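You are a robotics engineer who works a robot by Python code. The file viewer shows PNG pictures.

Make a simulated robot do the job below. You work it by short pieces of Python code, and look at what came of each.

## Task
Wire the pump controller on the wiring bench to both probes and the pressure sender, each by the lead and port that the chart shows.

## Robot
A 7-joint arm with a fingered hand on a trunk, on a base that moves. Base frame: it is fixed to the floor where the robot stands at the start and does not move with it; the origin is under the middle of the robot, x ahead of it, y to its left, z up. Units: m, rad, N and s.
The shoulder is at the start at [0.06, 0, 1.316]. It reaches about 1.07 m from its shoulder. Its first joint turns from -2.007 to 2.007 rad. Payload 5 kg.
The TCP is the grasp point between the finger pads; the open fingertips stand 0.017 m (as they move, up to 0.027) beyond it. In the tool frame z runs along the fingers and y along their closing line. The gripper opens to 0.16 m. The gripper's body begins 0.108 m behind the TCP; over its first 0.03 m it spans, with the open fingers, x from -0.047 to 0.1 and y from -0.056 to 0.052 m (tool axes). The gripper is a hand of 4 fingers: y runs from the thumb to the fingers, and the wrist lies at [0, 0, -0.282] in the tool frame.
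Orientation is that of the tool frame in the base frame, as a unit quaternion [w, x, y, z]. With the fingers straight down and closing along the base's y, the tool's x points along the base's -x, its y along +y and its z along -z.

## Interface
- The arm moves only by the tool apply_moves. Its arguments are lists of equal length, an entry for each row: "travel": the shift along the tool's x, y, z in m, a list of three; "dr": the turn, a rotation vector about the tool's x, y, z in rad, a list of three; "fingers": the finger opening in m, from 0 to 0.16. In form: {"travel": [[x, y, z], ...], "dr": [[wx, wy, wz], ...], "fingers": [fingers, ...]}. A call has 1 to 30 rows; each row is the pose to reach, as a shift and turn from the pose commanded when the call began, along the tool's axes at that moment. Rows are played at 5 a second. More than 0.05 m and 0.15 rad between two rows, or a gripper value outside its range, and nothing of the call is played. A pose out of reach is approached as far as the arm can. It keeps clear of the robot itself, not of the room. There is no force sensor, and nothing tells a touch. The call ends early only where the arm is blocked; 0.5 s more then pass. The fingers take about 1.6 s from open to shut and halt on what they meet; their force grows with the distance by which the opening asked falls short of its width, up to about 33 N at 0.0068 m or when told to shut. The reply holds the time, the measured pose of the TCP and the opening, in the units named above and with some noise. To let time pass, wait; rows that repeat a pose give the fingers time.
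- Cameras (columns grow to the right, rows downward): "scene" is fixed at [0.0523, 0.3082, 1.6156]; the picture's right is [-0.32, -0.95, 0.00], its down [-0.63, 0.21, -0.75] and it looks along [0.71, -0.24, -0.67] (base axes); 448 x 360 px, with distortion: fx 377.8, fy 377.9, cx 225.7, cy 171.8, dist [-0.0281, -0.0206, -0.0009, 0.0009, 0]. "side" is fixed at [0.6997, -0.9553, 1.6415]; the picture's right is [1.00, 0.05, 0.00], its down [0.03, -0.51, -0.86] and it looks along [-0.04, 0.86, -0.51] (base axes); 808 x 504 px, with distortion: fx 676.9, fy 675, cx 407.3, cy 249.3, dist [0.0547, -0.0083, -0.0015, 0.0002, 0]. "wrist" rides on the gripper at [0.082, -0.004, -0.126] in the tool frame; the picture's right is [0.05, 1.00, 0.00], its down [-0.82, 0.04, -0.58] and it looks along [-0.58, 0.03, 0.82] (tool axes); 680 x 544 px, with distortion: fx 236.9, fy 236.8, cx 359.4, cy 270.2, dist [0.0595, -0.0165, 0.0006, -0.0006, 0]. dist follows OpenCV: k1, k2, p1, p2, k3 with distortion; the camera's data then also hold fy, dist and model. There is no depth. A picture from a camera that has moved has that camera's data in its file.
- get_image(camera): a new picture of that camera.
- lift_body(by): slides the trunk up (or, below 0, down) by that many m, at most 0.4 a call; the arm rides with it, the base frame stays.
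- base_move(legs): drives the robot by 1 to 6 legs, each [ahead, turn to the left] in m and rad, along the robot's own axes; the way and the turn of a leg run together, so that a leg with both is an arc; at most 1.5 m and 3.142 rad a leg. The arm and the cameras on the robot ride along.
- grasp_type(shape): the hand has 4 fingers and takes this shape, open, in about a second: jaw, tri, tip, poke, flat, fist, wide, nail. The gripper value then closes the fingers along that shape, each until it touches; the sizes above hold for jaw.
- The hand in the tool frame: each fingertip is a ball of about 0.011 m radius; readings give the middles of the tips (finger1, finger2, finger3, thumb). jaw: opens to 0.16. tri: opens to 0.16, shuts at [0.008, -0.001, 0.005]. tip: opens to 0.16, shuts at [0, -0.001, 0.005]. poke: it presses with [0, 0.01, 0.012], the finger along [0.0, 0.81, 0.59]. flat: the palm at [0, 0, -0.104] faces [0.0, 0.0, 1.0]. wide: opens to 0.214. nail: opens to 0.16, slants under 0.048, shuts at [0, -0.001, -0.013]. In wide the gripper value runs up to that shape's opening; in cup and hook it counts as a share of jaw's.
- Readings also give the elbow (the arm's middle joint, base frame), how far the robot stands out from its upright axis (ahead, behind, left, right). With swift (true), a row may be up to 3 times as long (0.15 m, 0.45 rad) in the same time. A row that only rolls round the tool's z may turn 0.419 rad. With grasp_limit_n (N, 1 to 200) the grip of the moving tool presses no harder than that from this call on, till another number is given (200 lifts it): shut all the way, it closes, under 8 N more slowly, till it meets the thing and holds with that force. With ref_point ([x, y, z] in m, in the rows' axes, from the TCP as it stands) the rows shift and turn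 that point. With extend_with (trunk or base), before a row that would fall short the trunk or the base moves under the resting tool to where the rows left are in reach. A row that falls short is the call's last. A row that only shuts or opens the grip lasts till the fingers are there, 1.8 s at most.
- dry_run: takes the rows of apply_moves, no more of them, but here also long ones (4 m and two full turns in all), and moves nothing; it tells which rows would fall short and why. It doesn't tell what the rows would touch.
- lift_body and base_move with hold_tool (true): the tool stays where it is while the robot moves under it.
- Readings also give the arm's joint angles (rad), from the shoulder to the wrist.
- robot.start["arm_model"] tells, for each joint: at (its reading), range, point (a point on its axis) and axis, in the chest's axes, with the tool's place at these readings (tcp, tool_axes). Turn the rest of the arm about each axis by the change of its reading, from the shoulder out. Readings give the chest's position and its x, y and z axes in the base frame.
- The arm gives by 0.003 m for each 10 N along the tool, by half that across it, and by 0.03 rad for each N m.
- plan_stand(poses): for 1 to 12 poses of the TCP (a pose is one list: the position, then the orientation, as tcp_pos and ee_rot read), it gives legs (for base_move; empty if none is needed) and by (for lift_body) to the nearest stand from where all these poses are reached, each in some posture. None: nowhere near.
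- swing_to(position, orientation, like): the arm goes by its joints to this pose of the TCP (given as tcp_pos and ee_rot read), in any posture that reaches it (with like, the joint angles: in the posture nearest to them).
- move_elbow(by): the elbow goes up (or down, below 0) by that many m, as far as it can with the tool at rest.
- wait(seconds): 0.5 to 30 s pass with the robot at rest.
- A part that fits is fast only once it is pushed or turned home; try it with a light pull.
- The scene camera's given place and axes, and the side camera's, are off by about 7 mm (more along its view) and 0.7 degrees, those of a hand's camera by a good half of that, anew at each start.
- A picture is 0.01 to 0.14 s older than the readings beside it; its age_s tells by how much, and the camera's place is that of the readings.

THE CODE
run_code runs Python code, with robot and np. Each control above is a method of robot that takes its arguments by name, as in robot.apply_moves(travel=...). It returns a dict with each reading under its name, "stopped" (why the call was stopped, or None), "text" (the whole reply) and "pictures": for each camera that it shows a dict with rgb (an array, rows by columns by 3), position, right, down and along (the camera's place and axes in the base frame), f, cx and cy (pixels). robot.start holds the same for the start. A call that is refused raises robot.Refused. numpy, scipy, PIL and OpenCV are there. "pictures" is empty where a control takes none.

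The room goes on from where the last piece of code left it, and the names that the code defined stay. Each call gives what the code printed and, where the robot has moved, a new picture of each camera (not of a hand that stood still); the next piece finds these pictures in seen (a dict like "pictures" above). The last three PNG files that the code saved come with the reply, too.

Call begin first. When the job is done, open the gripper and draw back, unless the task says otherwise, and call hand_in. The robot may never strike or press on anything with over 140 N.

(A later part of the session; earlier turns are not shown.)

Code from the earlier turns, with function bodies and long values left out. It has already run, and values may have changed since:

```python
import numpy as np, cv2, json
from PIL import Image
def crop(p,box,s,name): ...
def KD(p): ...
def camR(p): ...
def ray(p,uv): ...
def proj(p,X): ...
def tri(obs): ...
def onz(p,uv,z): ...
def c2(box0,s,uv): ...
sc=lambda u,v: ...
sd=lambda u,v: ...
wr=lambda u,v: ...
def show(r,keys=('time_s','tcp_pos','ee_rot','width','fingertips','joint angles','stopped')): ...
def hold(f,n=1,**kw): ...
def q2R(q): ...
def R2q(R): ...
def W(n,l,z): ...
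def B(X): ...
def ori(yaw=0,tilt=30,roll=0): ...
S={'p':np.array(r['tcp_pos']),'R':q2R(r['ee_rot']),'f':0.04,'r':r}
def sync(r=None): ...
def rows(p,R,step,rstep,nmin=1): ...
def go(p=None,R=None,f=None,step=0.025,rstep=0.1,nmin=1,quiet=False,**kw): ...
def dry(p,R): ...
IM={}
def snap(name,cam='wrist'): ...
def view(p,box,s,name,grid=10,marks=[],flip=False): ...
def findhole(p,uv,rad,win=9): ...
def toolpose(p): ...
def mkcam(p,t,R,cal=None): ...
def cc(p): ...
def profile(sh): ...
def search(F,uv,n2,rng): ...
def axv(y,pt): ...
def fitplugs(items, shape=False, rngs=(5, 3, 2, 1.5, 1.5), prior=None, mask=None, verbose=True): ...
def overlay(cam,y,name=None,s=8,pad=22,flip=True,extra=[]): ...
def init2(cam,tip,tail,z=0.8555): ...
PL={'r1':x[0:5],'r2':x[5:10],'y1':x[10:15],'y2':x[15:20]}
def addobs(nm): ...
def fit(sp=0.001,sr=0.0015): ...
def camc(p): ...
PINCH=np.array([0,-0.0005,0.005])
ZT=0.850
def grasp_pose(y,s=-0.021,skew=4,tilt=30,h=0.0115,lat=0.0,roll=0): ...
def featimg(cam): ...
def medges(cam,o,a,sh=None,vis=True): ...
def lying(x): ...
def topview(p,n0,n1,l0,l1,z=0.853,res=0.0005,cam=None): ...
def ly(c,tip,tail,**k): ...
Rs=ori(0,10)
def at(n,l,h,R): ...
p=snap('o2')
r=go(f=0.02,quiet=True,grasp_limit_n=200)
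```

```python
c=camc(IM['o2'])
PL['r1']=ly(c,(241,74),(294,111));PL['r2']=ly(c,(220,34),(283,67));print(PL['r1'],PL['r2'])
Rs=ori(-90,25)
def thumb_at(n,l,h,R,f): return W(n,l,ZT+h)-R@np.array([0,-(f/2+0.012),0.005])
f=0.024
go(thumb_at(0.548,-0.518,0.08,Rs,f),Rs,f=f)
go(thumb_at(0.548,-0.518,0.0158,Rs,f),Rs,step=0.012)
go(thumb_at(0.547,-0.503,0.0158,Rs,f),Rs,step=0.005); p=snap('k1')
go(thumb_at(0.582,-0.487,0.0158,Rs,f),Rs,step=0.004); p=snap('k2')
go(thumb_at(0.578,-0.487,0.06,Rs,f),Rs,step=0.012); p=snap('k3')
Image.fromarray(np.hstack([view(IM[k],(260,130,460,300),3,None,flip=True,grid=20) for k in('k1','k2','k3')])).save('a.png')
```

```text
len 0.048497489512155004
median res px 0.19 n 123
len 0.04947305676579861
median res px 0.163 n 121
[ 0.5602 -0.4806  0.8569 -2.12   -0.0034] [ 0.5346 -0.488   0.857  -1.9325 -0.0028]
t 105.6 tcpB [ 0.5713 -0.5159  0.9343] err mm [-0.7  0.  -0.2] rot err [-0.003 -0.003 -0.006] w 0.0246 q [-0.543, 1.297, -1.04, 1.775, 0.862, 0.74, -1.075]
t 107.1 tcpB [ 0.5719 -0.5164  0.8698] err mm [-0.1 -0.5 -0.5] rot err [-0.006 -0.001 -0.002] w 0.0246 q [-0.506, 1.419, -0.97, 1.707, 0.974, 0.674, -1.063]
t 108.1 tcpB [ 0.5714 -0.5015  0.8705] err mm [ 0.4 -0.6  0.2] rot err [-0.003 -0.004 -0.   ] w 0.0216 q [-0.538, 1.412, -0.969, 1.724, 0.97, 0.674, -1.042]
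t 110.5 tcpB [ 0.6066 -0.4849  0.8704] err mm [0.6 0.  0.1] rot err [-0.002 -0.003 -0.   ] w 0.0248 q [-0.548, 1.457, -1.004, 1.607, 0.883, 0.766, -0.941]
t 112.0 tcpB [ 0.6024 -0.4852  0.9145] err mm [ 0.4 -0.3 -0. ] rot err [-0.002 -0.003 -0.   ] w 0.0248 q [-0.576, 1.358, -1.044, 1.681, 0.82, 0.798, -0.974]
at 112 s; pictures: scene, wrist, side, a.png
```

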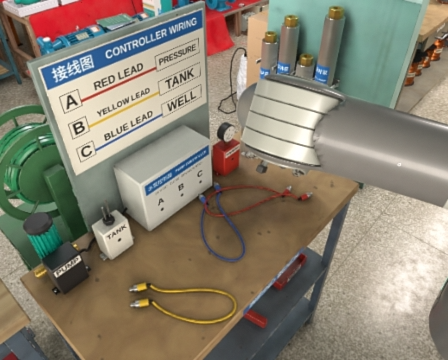

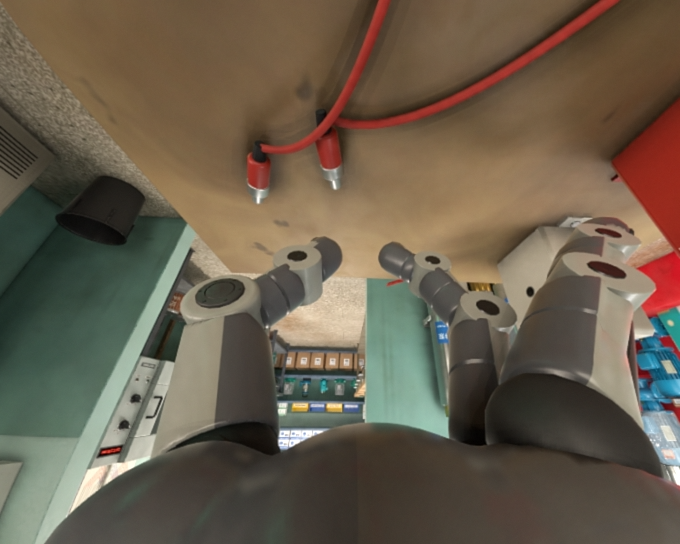

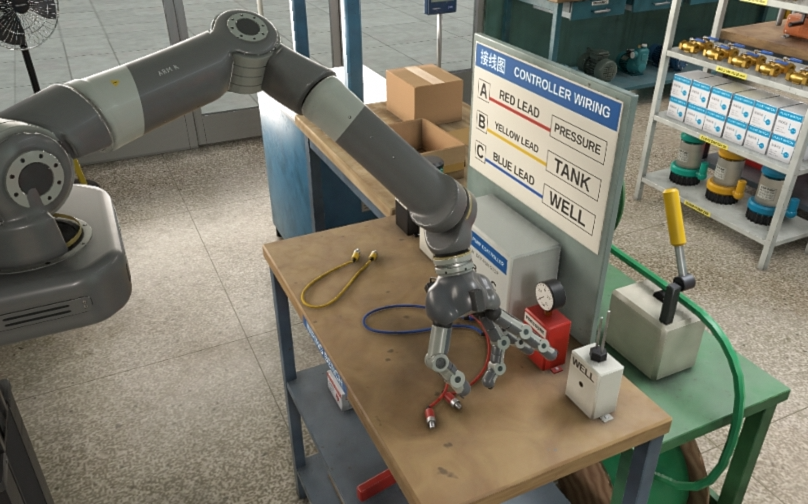

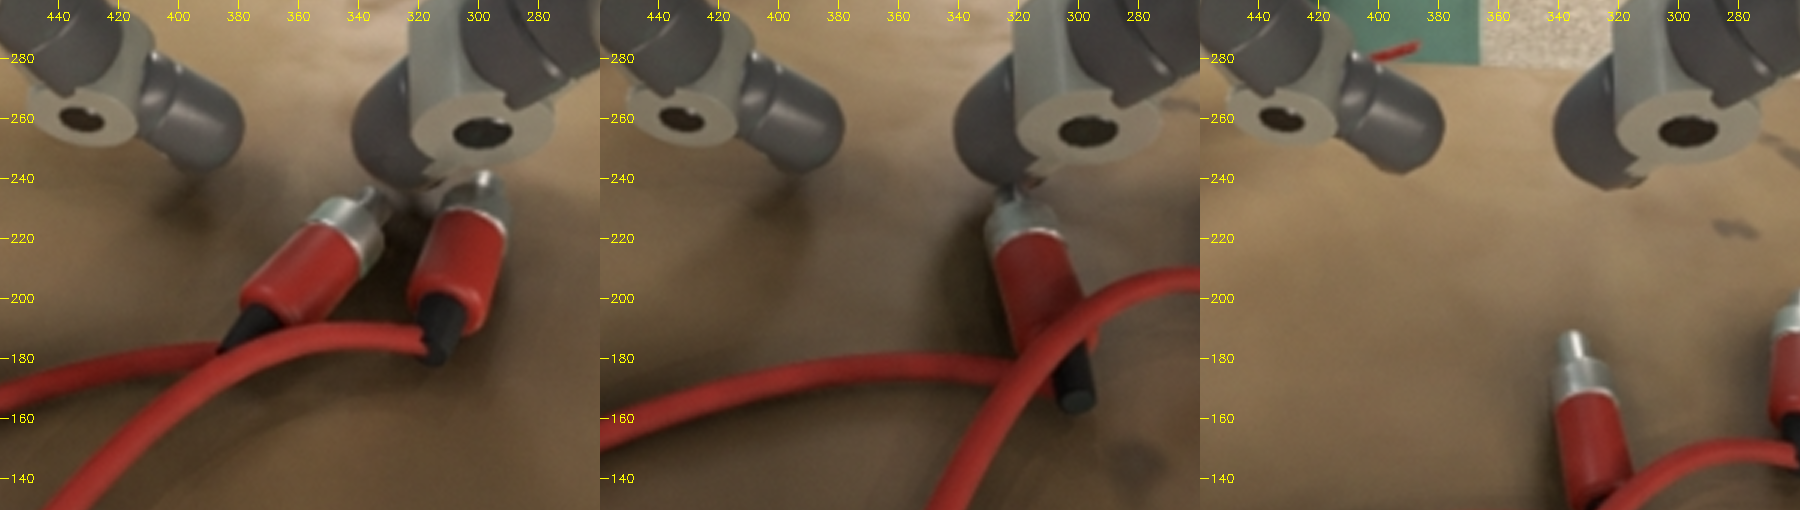

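```python
c=camc(IM['k3'])
PL['r1']=ly(c,(336,190),(320,110));PL['r2']=ly(c,(259,204),(259,143));print(PL['r1'],PL['r2'])
def prep(k,s=-0.021,skew=4,tilt=30,f=0.024,hh=(0.04,),lat=0,roll=0):
    for h in hh:
        pg,Rg=grasp_pose(PL[k],s=s,skew=skew,tilt=tilt,h=h,lat=lat,roll=roll); go(pg,Rg,f=f,quiet=True)
        p=snap('pre');c=camc(p); PL[k]=fitplugs([([c],PL[k])],prior=lying,rngs=(4,3,2,1.5)); print(k,PL[k],np.degrees(PL[k][3]))
    return overlay(c,PL[k])
im=prep('r2')
pg,Rg=grasp_pose(PL['r2'],h=0.0152); r=go(pg,Rg,step=0.008); p=snap('pre2');c=camc(p)
y=fitplugs([([c],PL['r2'])],prior=lying,rngs=(4,3,2,1.5));print(y)
Image.fromarray(np.hstack([im,overlay(c,y)])).save('a.png')
```

```text
len 0.05336242990061975
median res px 0.256 n 110
len 0.05349288800403203
median res px 0.223 n 108
[ 0.5811 -0.4656  0.857  -1.4345 -0.0015] [ 0.5249 -0.485   0.857  -1.9041  0.0087]
median res px 0.284 n 97
r2 [ 0.5241 -0.4843  0.8569 -1.9001  0.0075] -108.86663118499442
t 114.4 tcpB [ 0.5324 -0.4631  0.8704] err mm [ 0.5 -1.   0.9] rot err [-0.003  0.001 -0.006] w 0.0246 q [-0.714, 1.518, -1.065, 1.749, 0.827, 0.88, -0.661]
median res px 0.214 n 97
[ 0.5243 -0.4851  0.8569 -1.8938  0.0247]
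at 114 s; pictures: scene, wrist, side, a.png
```

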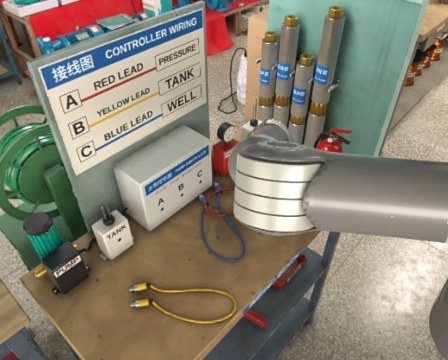

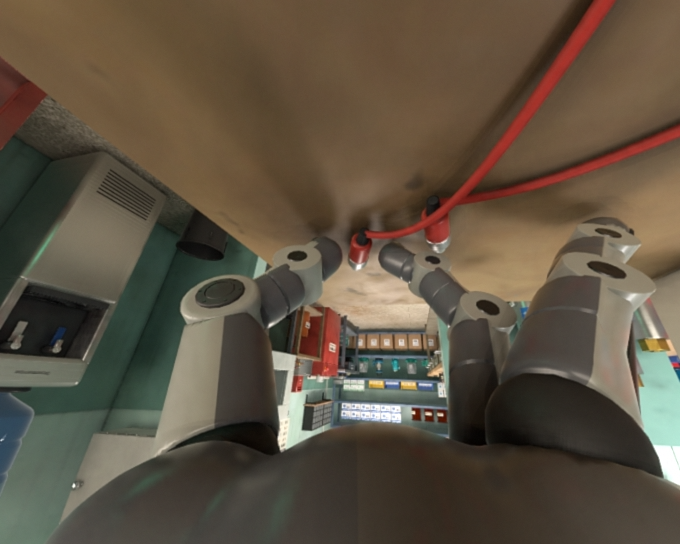

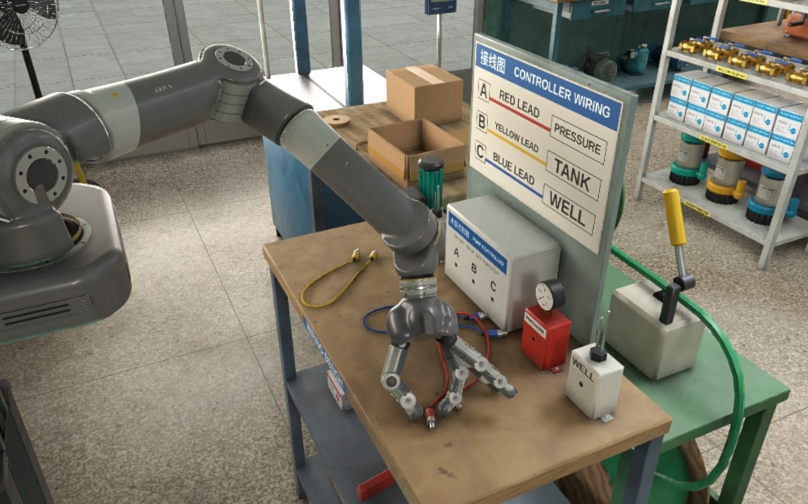

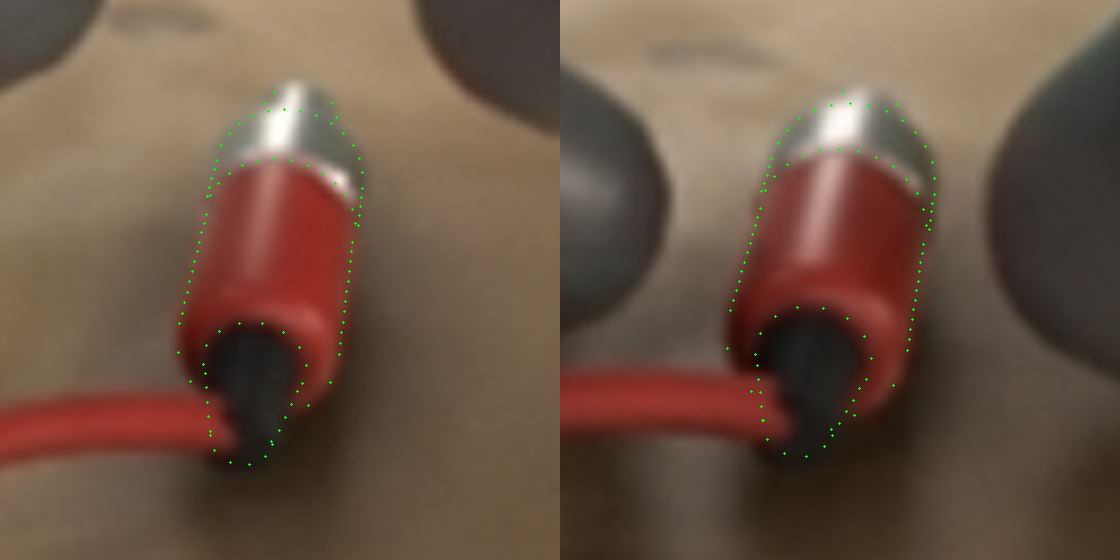

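```python
def vv(k,s=5): return view(IM[k],(300,205,420,300),s,None,flip=True)
r=go(f=0.0,grasp_limit_n=12); print(r['fingertips']); snap('k1')
r=go(nmin=4); print(r['fingertips']); snap('k2')
r=go(S['p']+[0,0,0.025],step=0.005); print(r['fingertips']); snap('k3')
Image.fromarray(np.hstack([vv(k) for k in('k1','k2','k3')])).save('a.png')
s_=snap('sd','side');view(s_,(370,340,530,450),7,'b.png',grid=0)
```

```text
t 115.9 tcpB [ 0.5313 -0.463   0.87  ] err mm [-0.7 -0.9  0.5] rot err [-0.003  0.001 -0.006] w 0.0023 q [-0.716, 1.517, -1.065, 1.751, 0.827, 0.88, -0.663]
[[0.0296, 0.1179, -0.0088], [0.0, 0.0102, 0.0061], [-0.0302, 0.1181, -0.009], [-0.0006, -0.0141, 0.004]]
t 116.9 tcpB [ 0.5313 -0.463   0.8702] err mm [-0.7 -0.9  0.7] rot err [-0.003  0.001 -0.006] w 0.0022 q [-0.716, 1.517, -1.066, 1.752, 0.827, 0.878, -0.663]
[[0.0301, 0.1133, -0.0058], [0.0, 0.0102, 0.0061], [-0.0298, 0.1119, -0.0048], [-0.0006, -0.0141, 0.004]]
t 118.4 tcpB [ 0.5328 -0.4627  0.8947] err mm [ 0.8 -0.6  0.2] rot err [-0.003 -0.    -0.004] w 0.0 q [-0.724, 1.471, -1.087, 1.78, 0.792, 0.894, -0.677]
[[0.0304, 0.0978, 0.0038], [-0.0004, 0.0065, 0.0054], [-0.0308, 0.0979, 0.0025], [0.0, -0.0115, 0.0028]]
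at 119 s; pictures: scene, wrist, side, a.png, b.png
```

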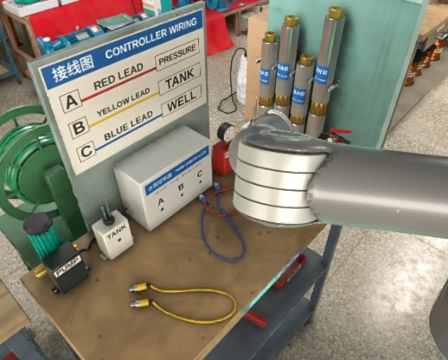

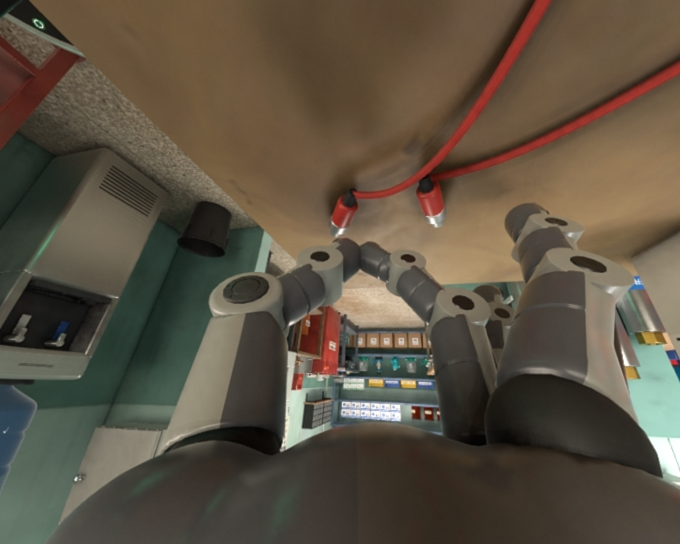

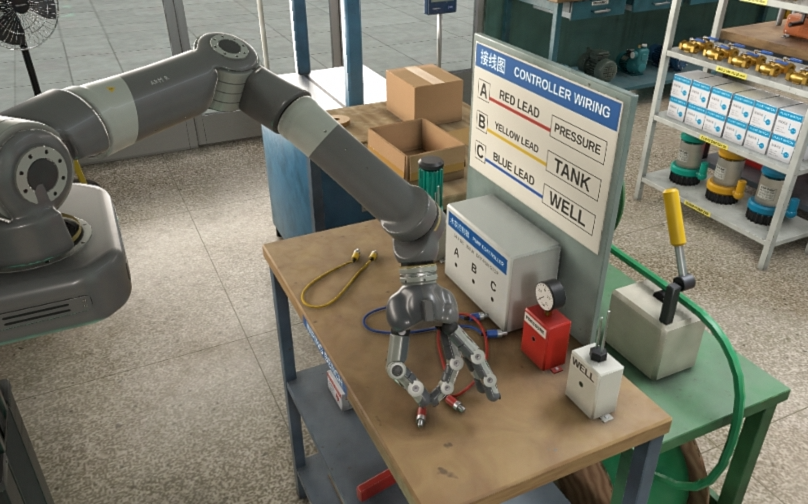

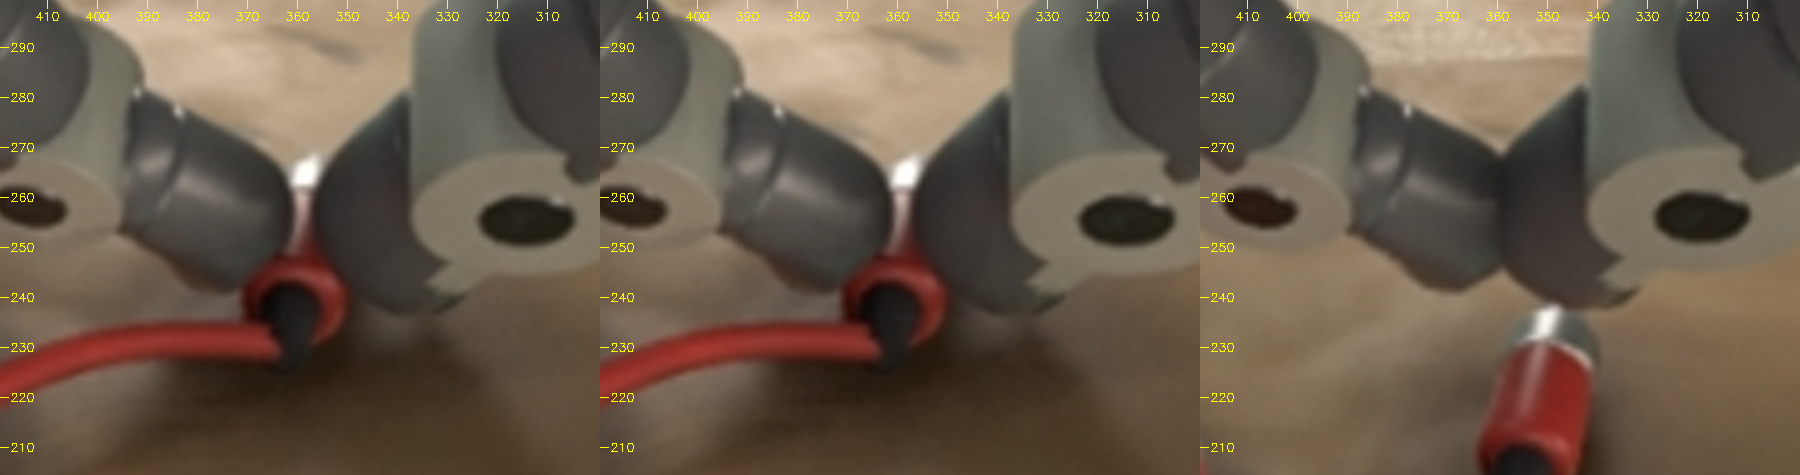

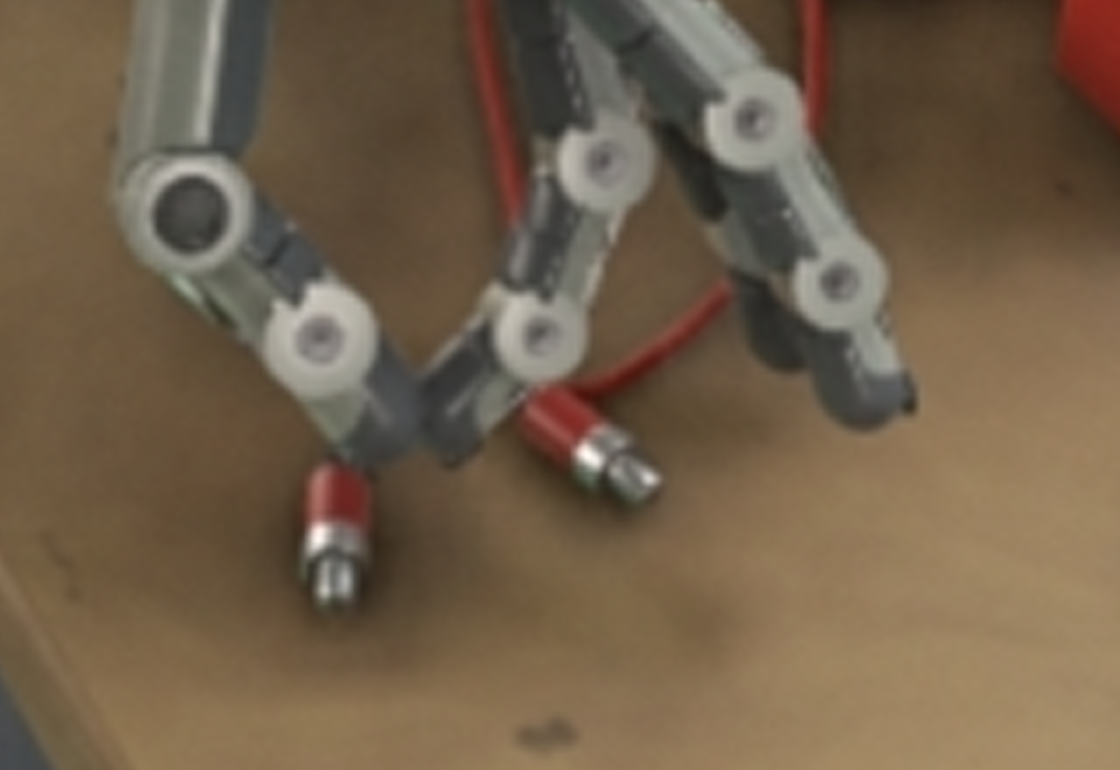

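```python
go(S['p']+[0,0,0.02],f=0.024,grasp_limit_n=200)
p=snap('k1');c=camc(p)
print(proj(c,W(*PL['r2'][:3])))
view(p,(270,120,480,280),5,'a.png',flip=True)
```

```text
t 122.5 tcpB [ 0.5323 -0.4631  0.9139] err mm [ 0.3 -1.  -0.6] rot err [-0.003 -0.    -0.004] w 0.0173 q [-0.738, 1.445, -1.114, 1.803, 0.775, 0.915, -0.696]
[358.2555 211.5633]
at 123 s; pictures: scene, wrist, side, a.png
```

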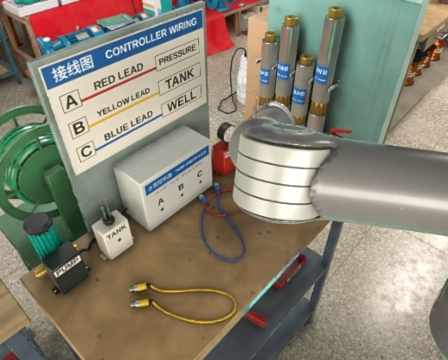

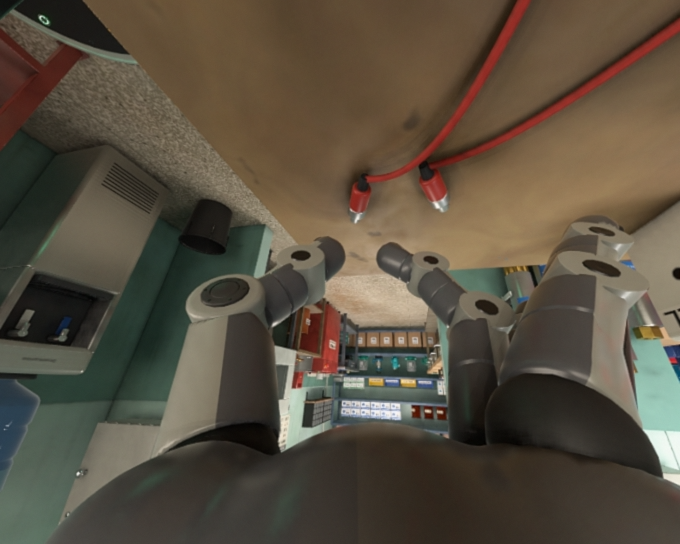

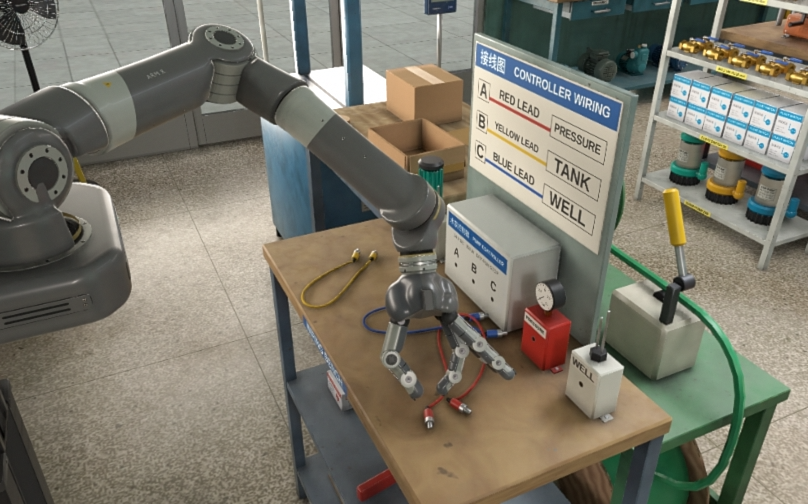

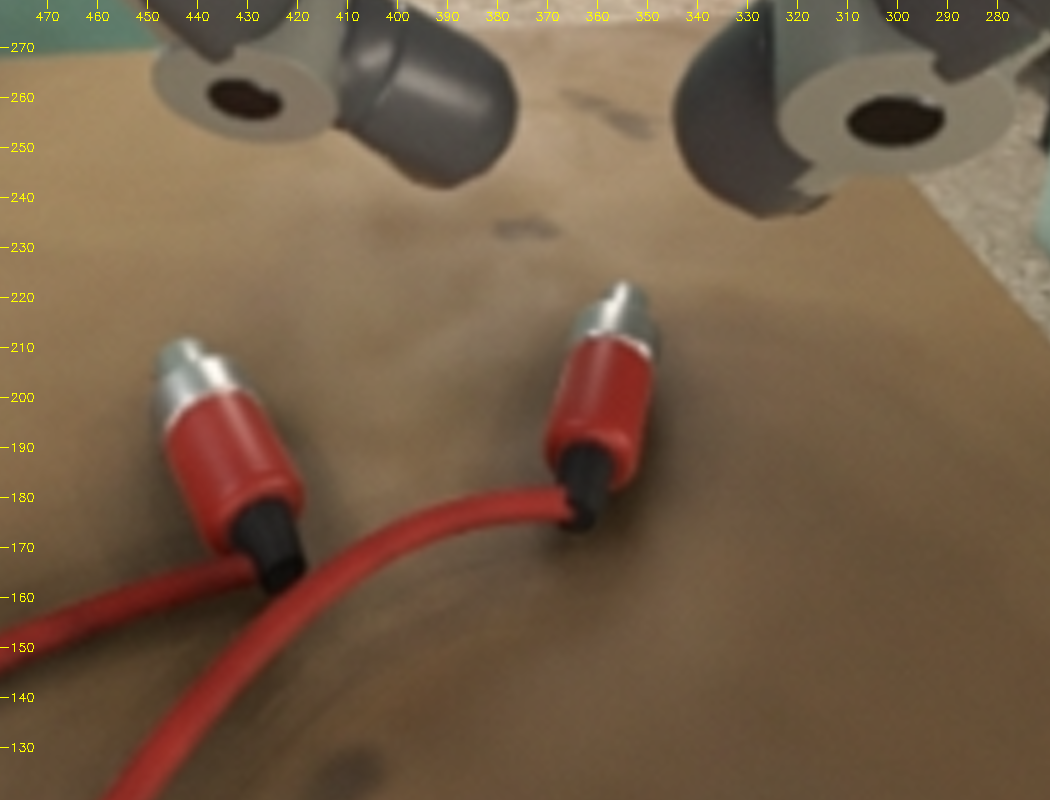

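```python
def shift(a,b,box):
    x0,y0,x1,y1=box
    A=cv2.GaussianBlur(a['rgb'][y0:y1,x0:x1].astype(np.float32).mean(2),(0,0),1);Bq=cv2.GaussianBlur(b['rgb'][y0:y1,x0:x1].astype(np.float32).mean(2),(0,0),1)
    M=np.eye(2,3,dtype=np.float32)
    try: _,M=cv2.findTransformECC(A,Bq,M,cv2.MOTION_TRANSLATION,(3,100,1e-5))
    except Exception as e: return np.array([np.nan]*2)
    return M[:,2]
for tilt in (0,12):
    Rs=ori(-90,tilt)
    go(at(0.56,-0.555,0.05,Rs),Rs,f=0.016,quiet=True); go(at(0.56,-0.555,0.022,Rs),Rs,quiet=True,step=0.01)
    prev=None;out=[]
    for h in (0.018,0.016,0.015,0.014,0.013,0.012,0.011,0.010):
        r=go(at(0.56,-0.555,h,Rs),Rs,quiet=True); p=snap('t')
        uv=proj(camc(p),W(0.533,-0.527,ZT)).astype(int)
        if prev is not None:
            box=(uv[0]-22,uv[1]-22,uv[0]+22,uv[1]+22); d=shift(prev,p,box); e=proj(camc(p),W(0.533,-0.527,ZT))-proj(camc(prev),W(0.533,-0.527,ZT))
            print(tilt,h,'frac',round(d@e/(e@e),2),'dz',round((r['tcp_pos'][2]-S['p'][2])*1e3,1),round((toolpose(p)[0][2]-S['p'][2])*1e3,1),r['fingertips'][1],r['fingertips'][3])
        prev=p
    IM[f'touch{tilt}']=p
    go(at(0.56,-0.555,0.05,Rs),Rs,quiet=True)
Image.fromarray(np.hstack([vv('touch0',7),vv('touch12',7)])).save('a.png')
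```

```text
0 0.016 frac 2.51 dz 0.1 -0.9 [0.0001, 0.0179, 0.007] [0.0004, -0.0201, 0.0045]
0 0.015 frac 1.08 dz -0.2 0.1 [0.0001, 0.0179, 0.007] [0.0004, -0.0201, 0.0045]
0 0.014 frac -1.07 dz 2.1 -0.2 [0.0001, 0.0179, 0.007] [0.0004, -0.0201, 0.0045]
0 0.013 frac 2.16 dz -0.4 2.2 [0.0001, 0.0179, 0.007] [0.0004, -0.0201, 0.0045]
0 0.012 frac -0.16 dz 0.6 3.2 [0.0005, 0.0184, 0.0069] [0.0004, -0.0201, 0.0045]
0 0.011 frac 0.88 dz 1.5 4.1 [0.0005, 0.0184, 0.0069] [0.0004, -0.0201, 0.0045]
0 0.01 frac 0.72 dz 2.1 4.7 [0.0, 0.0179, 0.0068] [0.0001, -0.0216, 0.004]
12 0.016 frac 0.5 dz 0.2 0.5 [-0.0004, 0.0178, 0.007] [0.0001, -0.0216, 0.004]
12 0.015 frac 1.49 dz 0.1 -0.3 [-0.0004, 0.0178, 0.007] [-0.0005, -0.0202, 0.004]
12 0.014 frac -0.05 dz 0.9 0.5 [-0.0004, 0.0178, 0.007] [-0.0005, -0.0202, 0.004]
12 0.013 frac 0.4 dz 2.4 1.7 [-0.0004, 0.0178, 0.007] [-0.0005, -0.0202, 0.004]
12 0.012 frac 0.16 dz 3.3 2.6 [-0.0004, 0.0178, 0.007] [-0.0005, -0.0202, 0.004]
12 0.011 frac 0.21 dz 4.3 3.6 [-0.0009, 0.0182, 0.0055] [-0.0005, -0.0202, 0.004]
12 0.01 frac 0.01 dz 5.2 4.6 [0.0003, 0.0192, 0.0064] [-0.0005, -0.0202, 0.004]
at 136 s; pictures: scene, wrist, side, a.png
```

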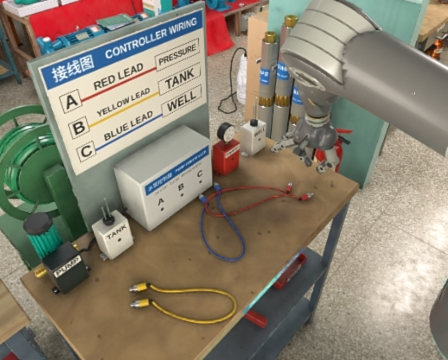

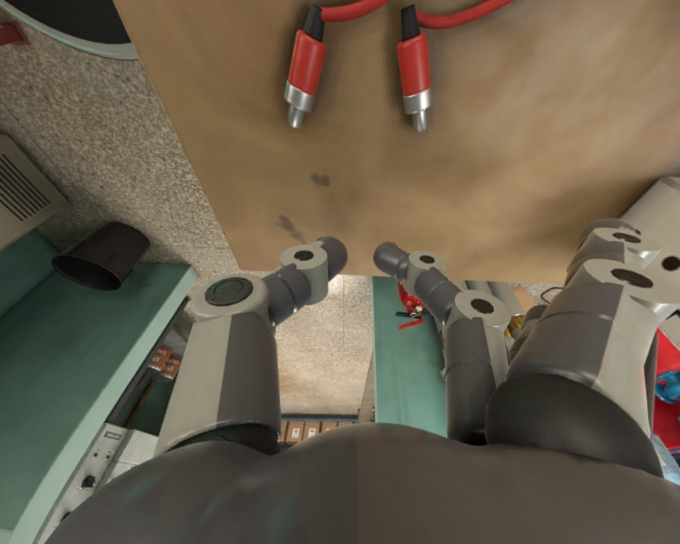

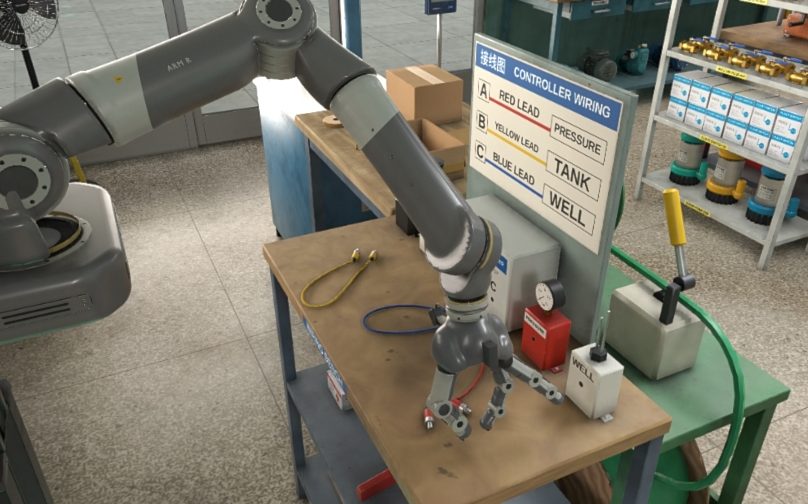

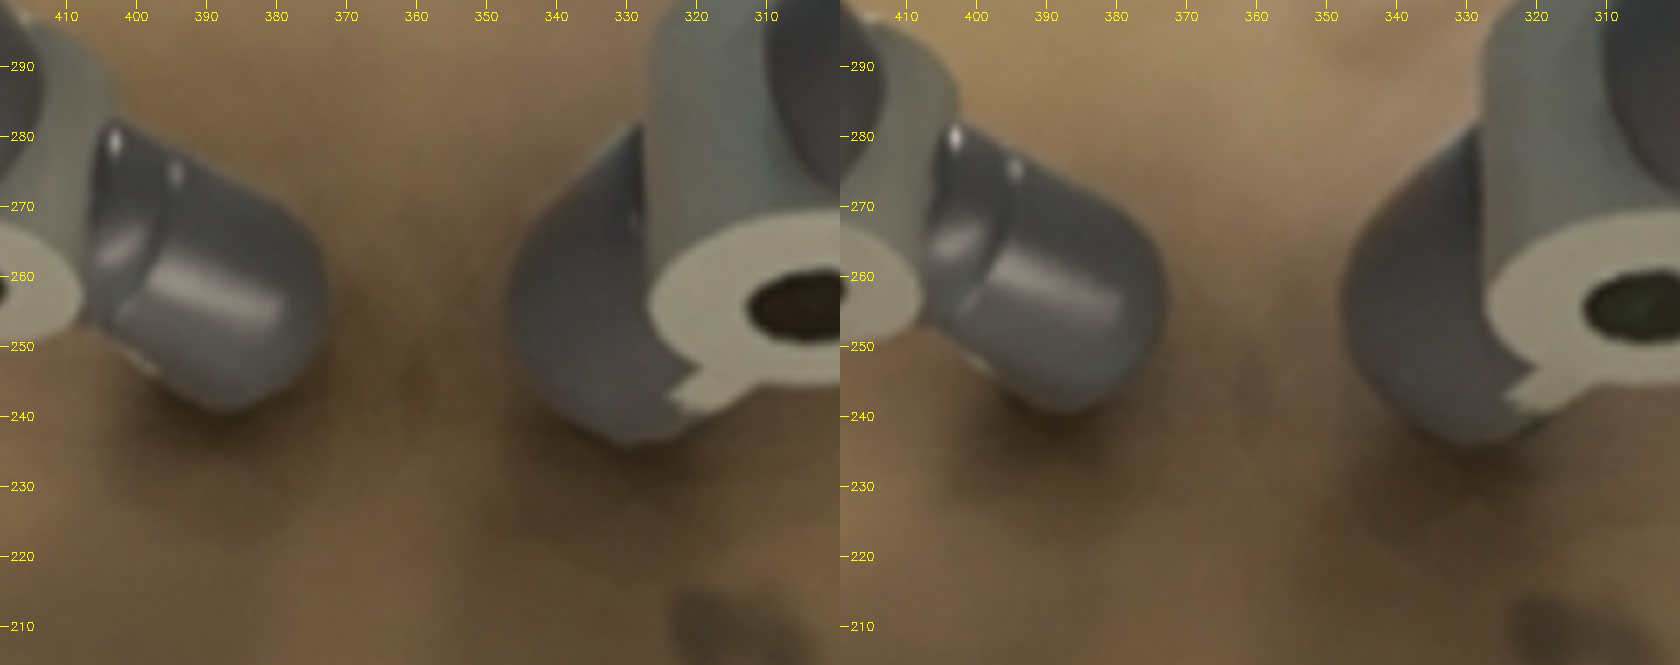

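```python
p=snap('k1');c=camc(p)
PL['r1']=ly(c,(422,132),(407,8));PL['r2']=ly(c,(295,129),(315,6));print(PL['r1'],PL['r2'])
im=prep('r2',s=-0.016,skew=0,tilt=0,f=0.024,hh=(0.035,))
pg,Rg=grasp_pose(PL['r2'],s=-0.016,skew=0,tilt=0,h=0.0133); r=go(pg,Rg,step=0.008); snap('k0')
r=go(f=0.0,grasp_limit_n=5); print(r['fingertips']); snap('k1')
r=go(S['p']+[0,0,0.02],step=0.005); print(r['fingertips']); snap('k2')
Image.fromarray(np.hstack([vv(k) for k in('k0','k1','k2')])).save('a.png')
s_=snap('sd','side');view(s_,(370,340,530,450),7,'b.png',grid=0)
```

```text
len 0.04972437100779998
median res px 0.196 n 123
len 0.04988934514865932
median res px 0.118 n 123
[ 0.5875 -0.4823  0.8563 -1.2121 -0.0022] [ 0.5219 -0.4845  0.8561 -1.9512 -0.0018]
median res px 0.148 n 113
r2 [ 0.5217 -0.4845  0.857  -1.9402 -0.0008] -111.16449106539672
t 139.0 tcpB [ 0.5278 -0.4699  0.8694] err mm [-0.1 -0.1  1.1] rot err [-0.     0.    -0.005] w 0.0224 q [-0.278, 1.192, -0.824, 1.817, 1.035, 0.923, -1.148]
t 140.3 tcpB [ 0.528  -0.4699  0.8693] err mm [ 0.1 -0.1  1. ] rot err [-0.001 -0.003 -0.005] w 0.008 q [-0.278, 1.192, -0.824, 1.817, 1.037, 0.92, -1.15]
[[0.0307, 0.1154, -0.0082], [0.0006, 0.014, 0.0059], [-0.03, 0.1154, -0.0082], [0.0, -0.0163, 0.0038]]
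t 141.5 tcpB [ 0.5266 -0.4711  0.8888] err mm [-1.3 -1.3  0.5] rot err [-0.003 -0.003 -0.005] w 0.0081 q [-0.288, 1.154, -0.845, 1.834, 0.998, 0.937, -1.14]
[[0.0303, 0.0998, 0.0024], [0.0006, 0.014, 0.0059], [-0.0295, 0.1009, 0.0022], [0.0, -0.0163, 0.0038]]
at 141 s; pictures: scene, wrist, side, a.png, b.png
```

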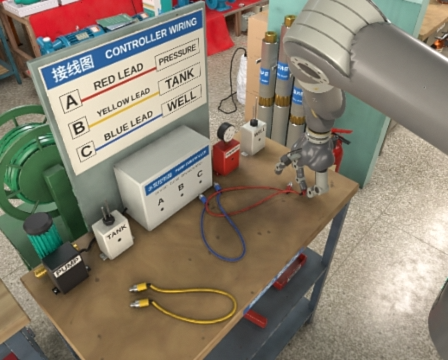

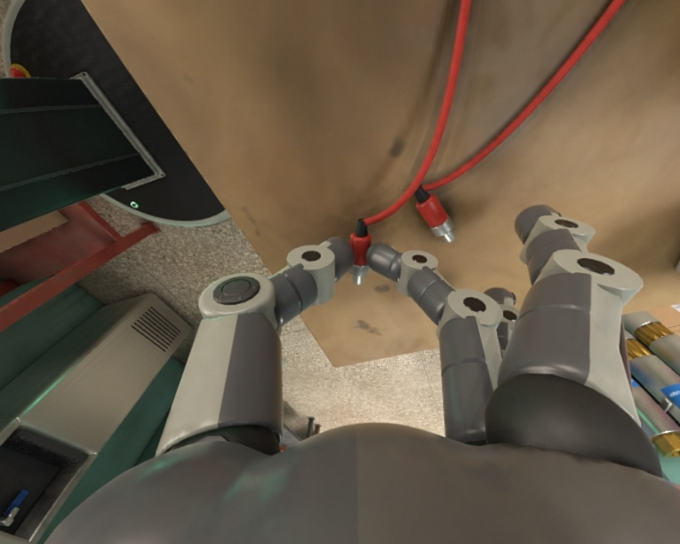

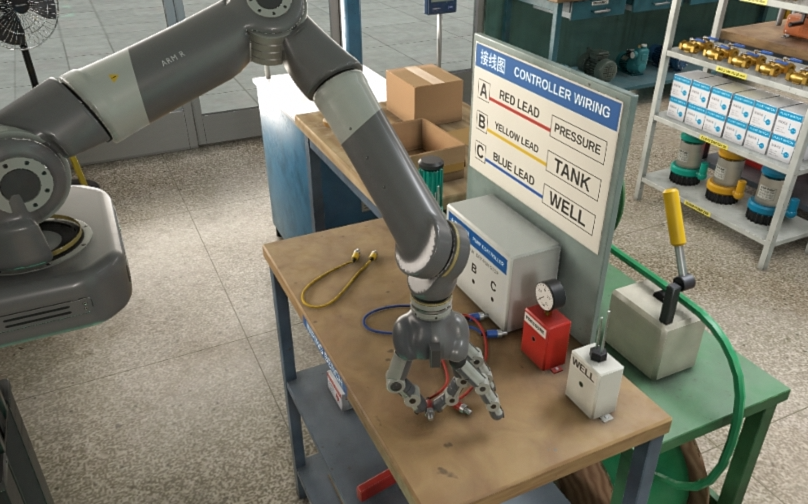

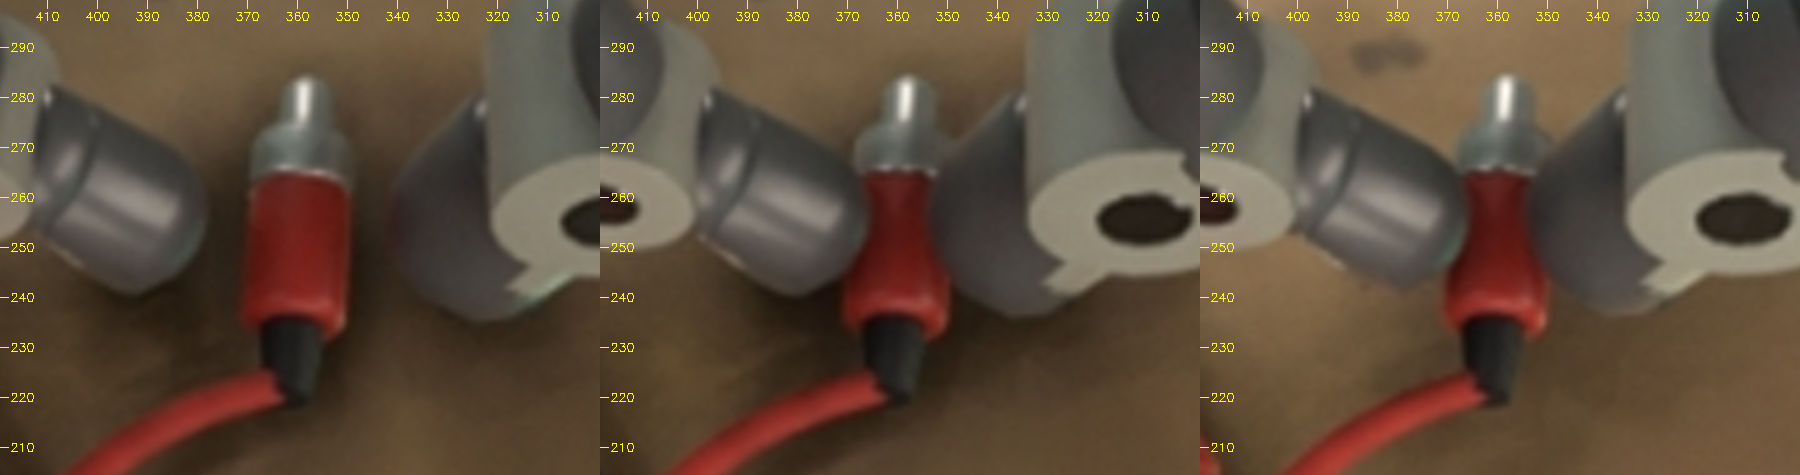

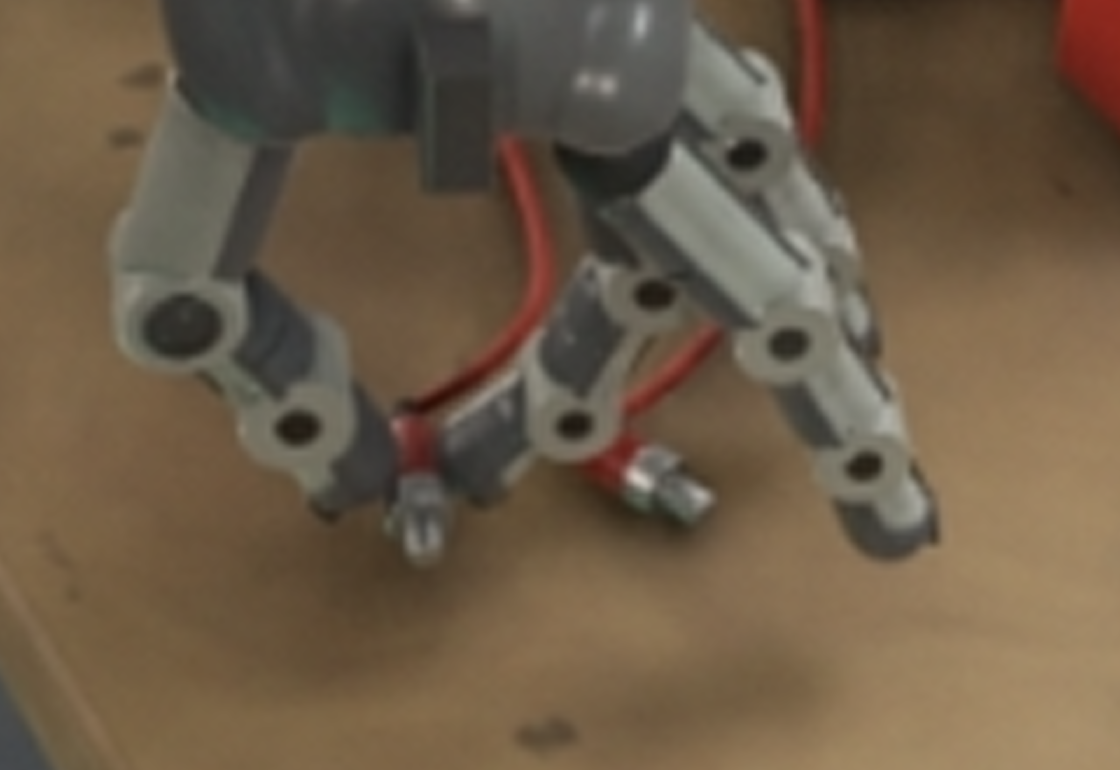

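```python
r=robot.wait(seconds=3);S['r']=r; print(r['width'],r['fingertips']); snap('k0')
r=go(f=0.005,nmin=5); print(r['fingertips']); snap('k1')
r=robot.wait(seconds=3);S['r']=r; print(r['width'],r['fingertips']); snap('k2')
Image.fromarray(np.hstack([vv(k) for k in('k0','k1','k2')])).save('a.png')
```

```text
0.0081 [[0.0303, 0.0998, 0.0024], [0.0006, 0.014, 0.0059], [-0.0295, 0.1009, 0.0022], [0.0, -0.0163, 0.0038]]
t 145.6 tcpB [ 0.5266 -0.4711  0.8886] err mm [-1.3 -1.3  0.3] rot err [-0.003 -0.003 -0.005] w 0.0081 q [-0.288, 1.155, -0.845, 1.834, 0.998, 0.937, -1.14]
[[0.0303, 0.0998, 0.0024], [0.0006, 0.014, 0.0059], [-0.0295, 0.1009, 0.0022], [0.0, -0.0163, 0.0038]]
0.0081 [[0.0303, 0.0998, 0.0024], [0.0006, 0.014, 0.0059], [-0.0295, 0.1009, 0.0022], [0.0, -0.0163, 0.0038]]
at 149 s; pictures: scene, wrist, side, a.png
```

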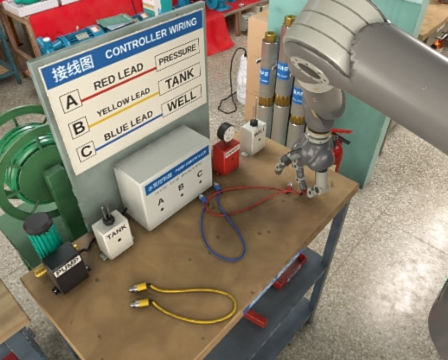

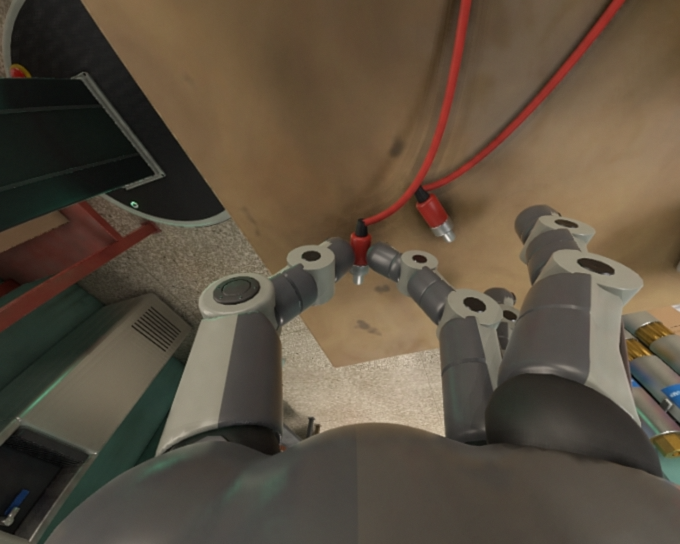

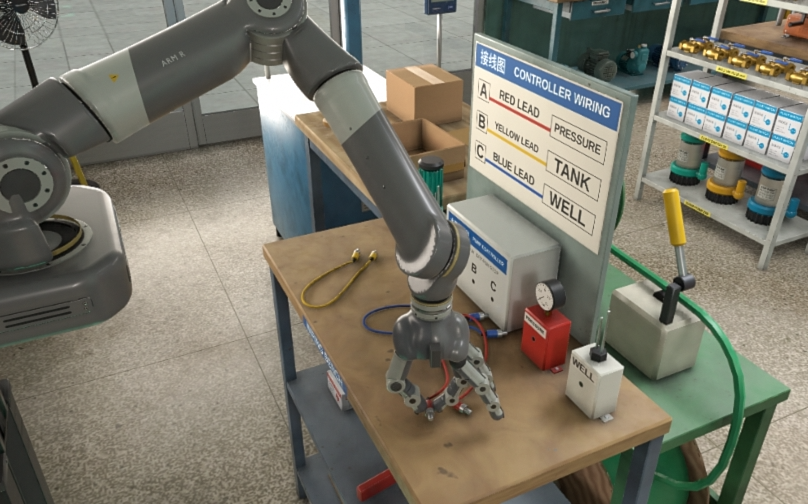

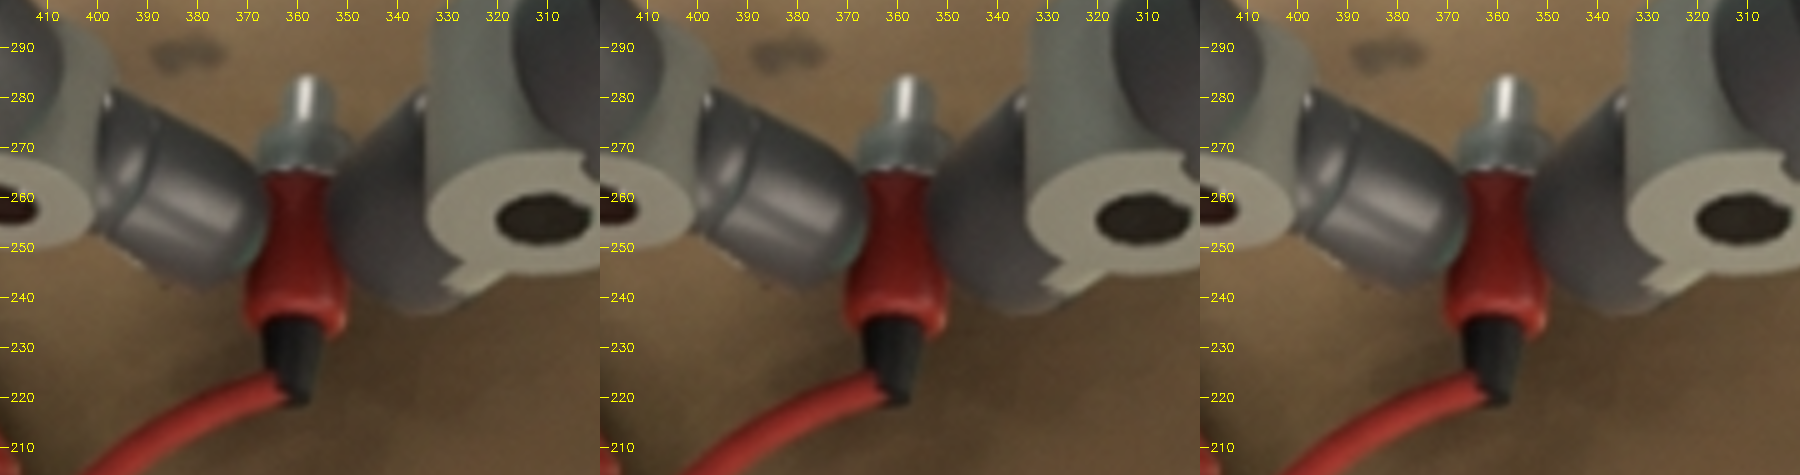

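```python
r=go(S['p']-[0,0,0.014],step=0.005); snap('k0')
ims=[vv('k0',4)]
for F in (9,15,25):
    r=go(f=0.0,nmin=5,grasp_limit_n=F); print(F,r['fingertips']); snap('k1'); ims.append(vv('k1',4))
    if r['width']<0.002: break
Image.fromarray(np.hstack(ims)).save('a.png')
```

```text
t 149.5 tcpB [ 0.5284 -0.4709  0.8742] err mm [ 0.5 -1.1 -0.1] rot err [-0.001 -0.003 -0.005] w 0.0081 q [-0.274, 1.18, -0.824, 1.82, 1.023, 0.92, -1.143]
t 150.7 tcpB [ 0.5283 -0.4711  0.8746] err mm [ 0.4 -1.3  0.3] rot err [-0.003 -0.003 -0.005] w 0.0067 q [-0.276, 1.178, -0.824, 1.82, 1.023, 0.92, -1.143]
9 [[0.0301, 0.0948, 0.0039], [0.0006, 0.014, 0.0059], [-0.0307, 0.0955, 0.0051], [-0.0002, -0.0148, 0.0041]]
t 151.8 tcpB [ 0.5283 -0.4711  0.8746] err mm [ 0.4 -1.3  0.3] rot err [-0.003 -0.003 -0.005] w 0.0065 q [-0.276, 1.178, -0.824, 1.82, 1.023, 0.92, -1.143]
15 [[0.0305, 0.0933, 0.0033], [-0.0007, 0.0133, 0.0057], [-0.0306, 0.0938, 0.0055], [-0.0002, -0.0148, 0.0041]]
t 153.2 tcpB [ 0.5283 -0.4711  0.8746] err mm [ 0.4 -1.3  0.3] rot err [-0.003 -0.003 -0.005] w 0.0053 q [-0.276, 1.178, -0.824, 1.82, 1.023, 0.92, -1.145]
25 [[0.0298, 0.1155, -0.0065], [-0.0007, 0.0133, 0.0057], [-0.0296, 0.114, -0.0073], [-0.0002, -0.0148, 0.0041]]
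at 153 s; pictures: scene, wrist, side, a.png
```

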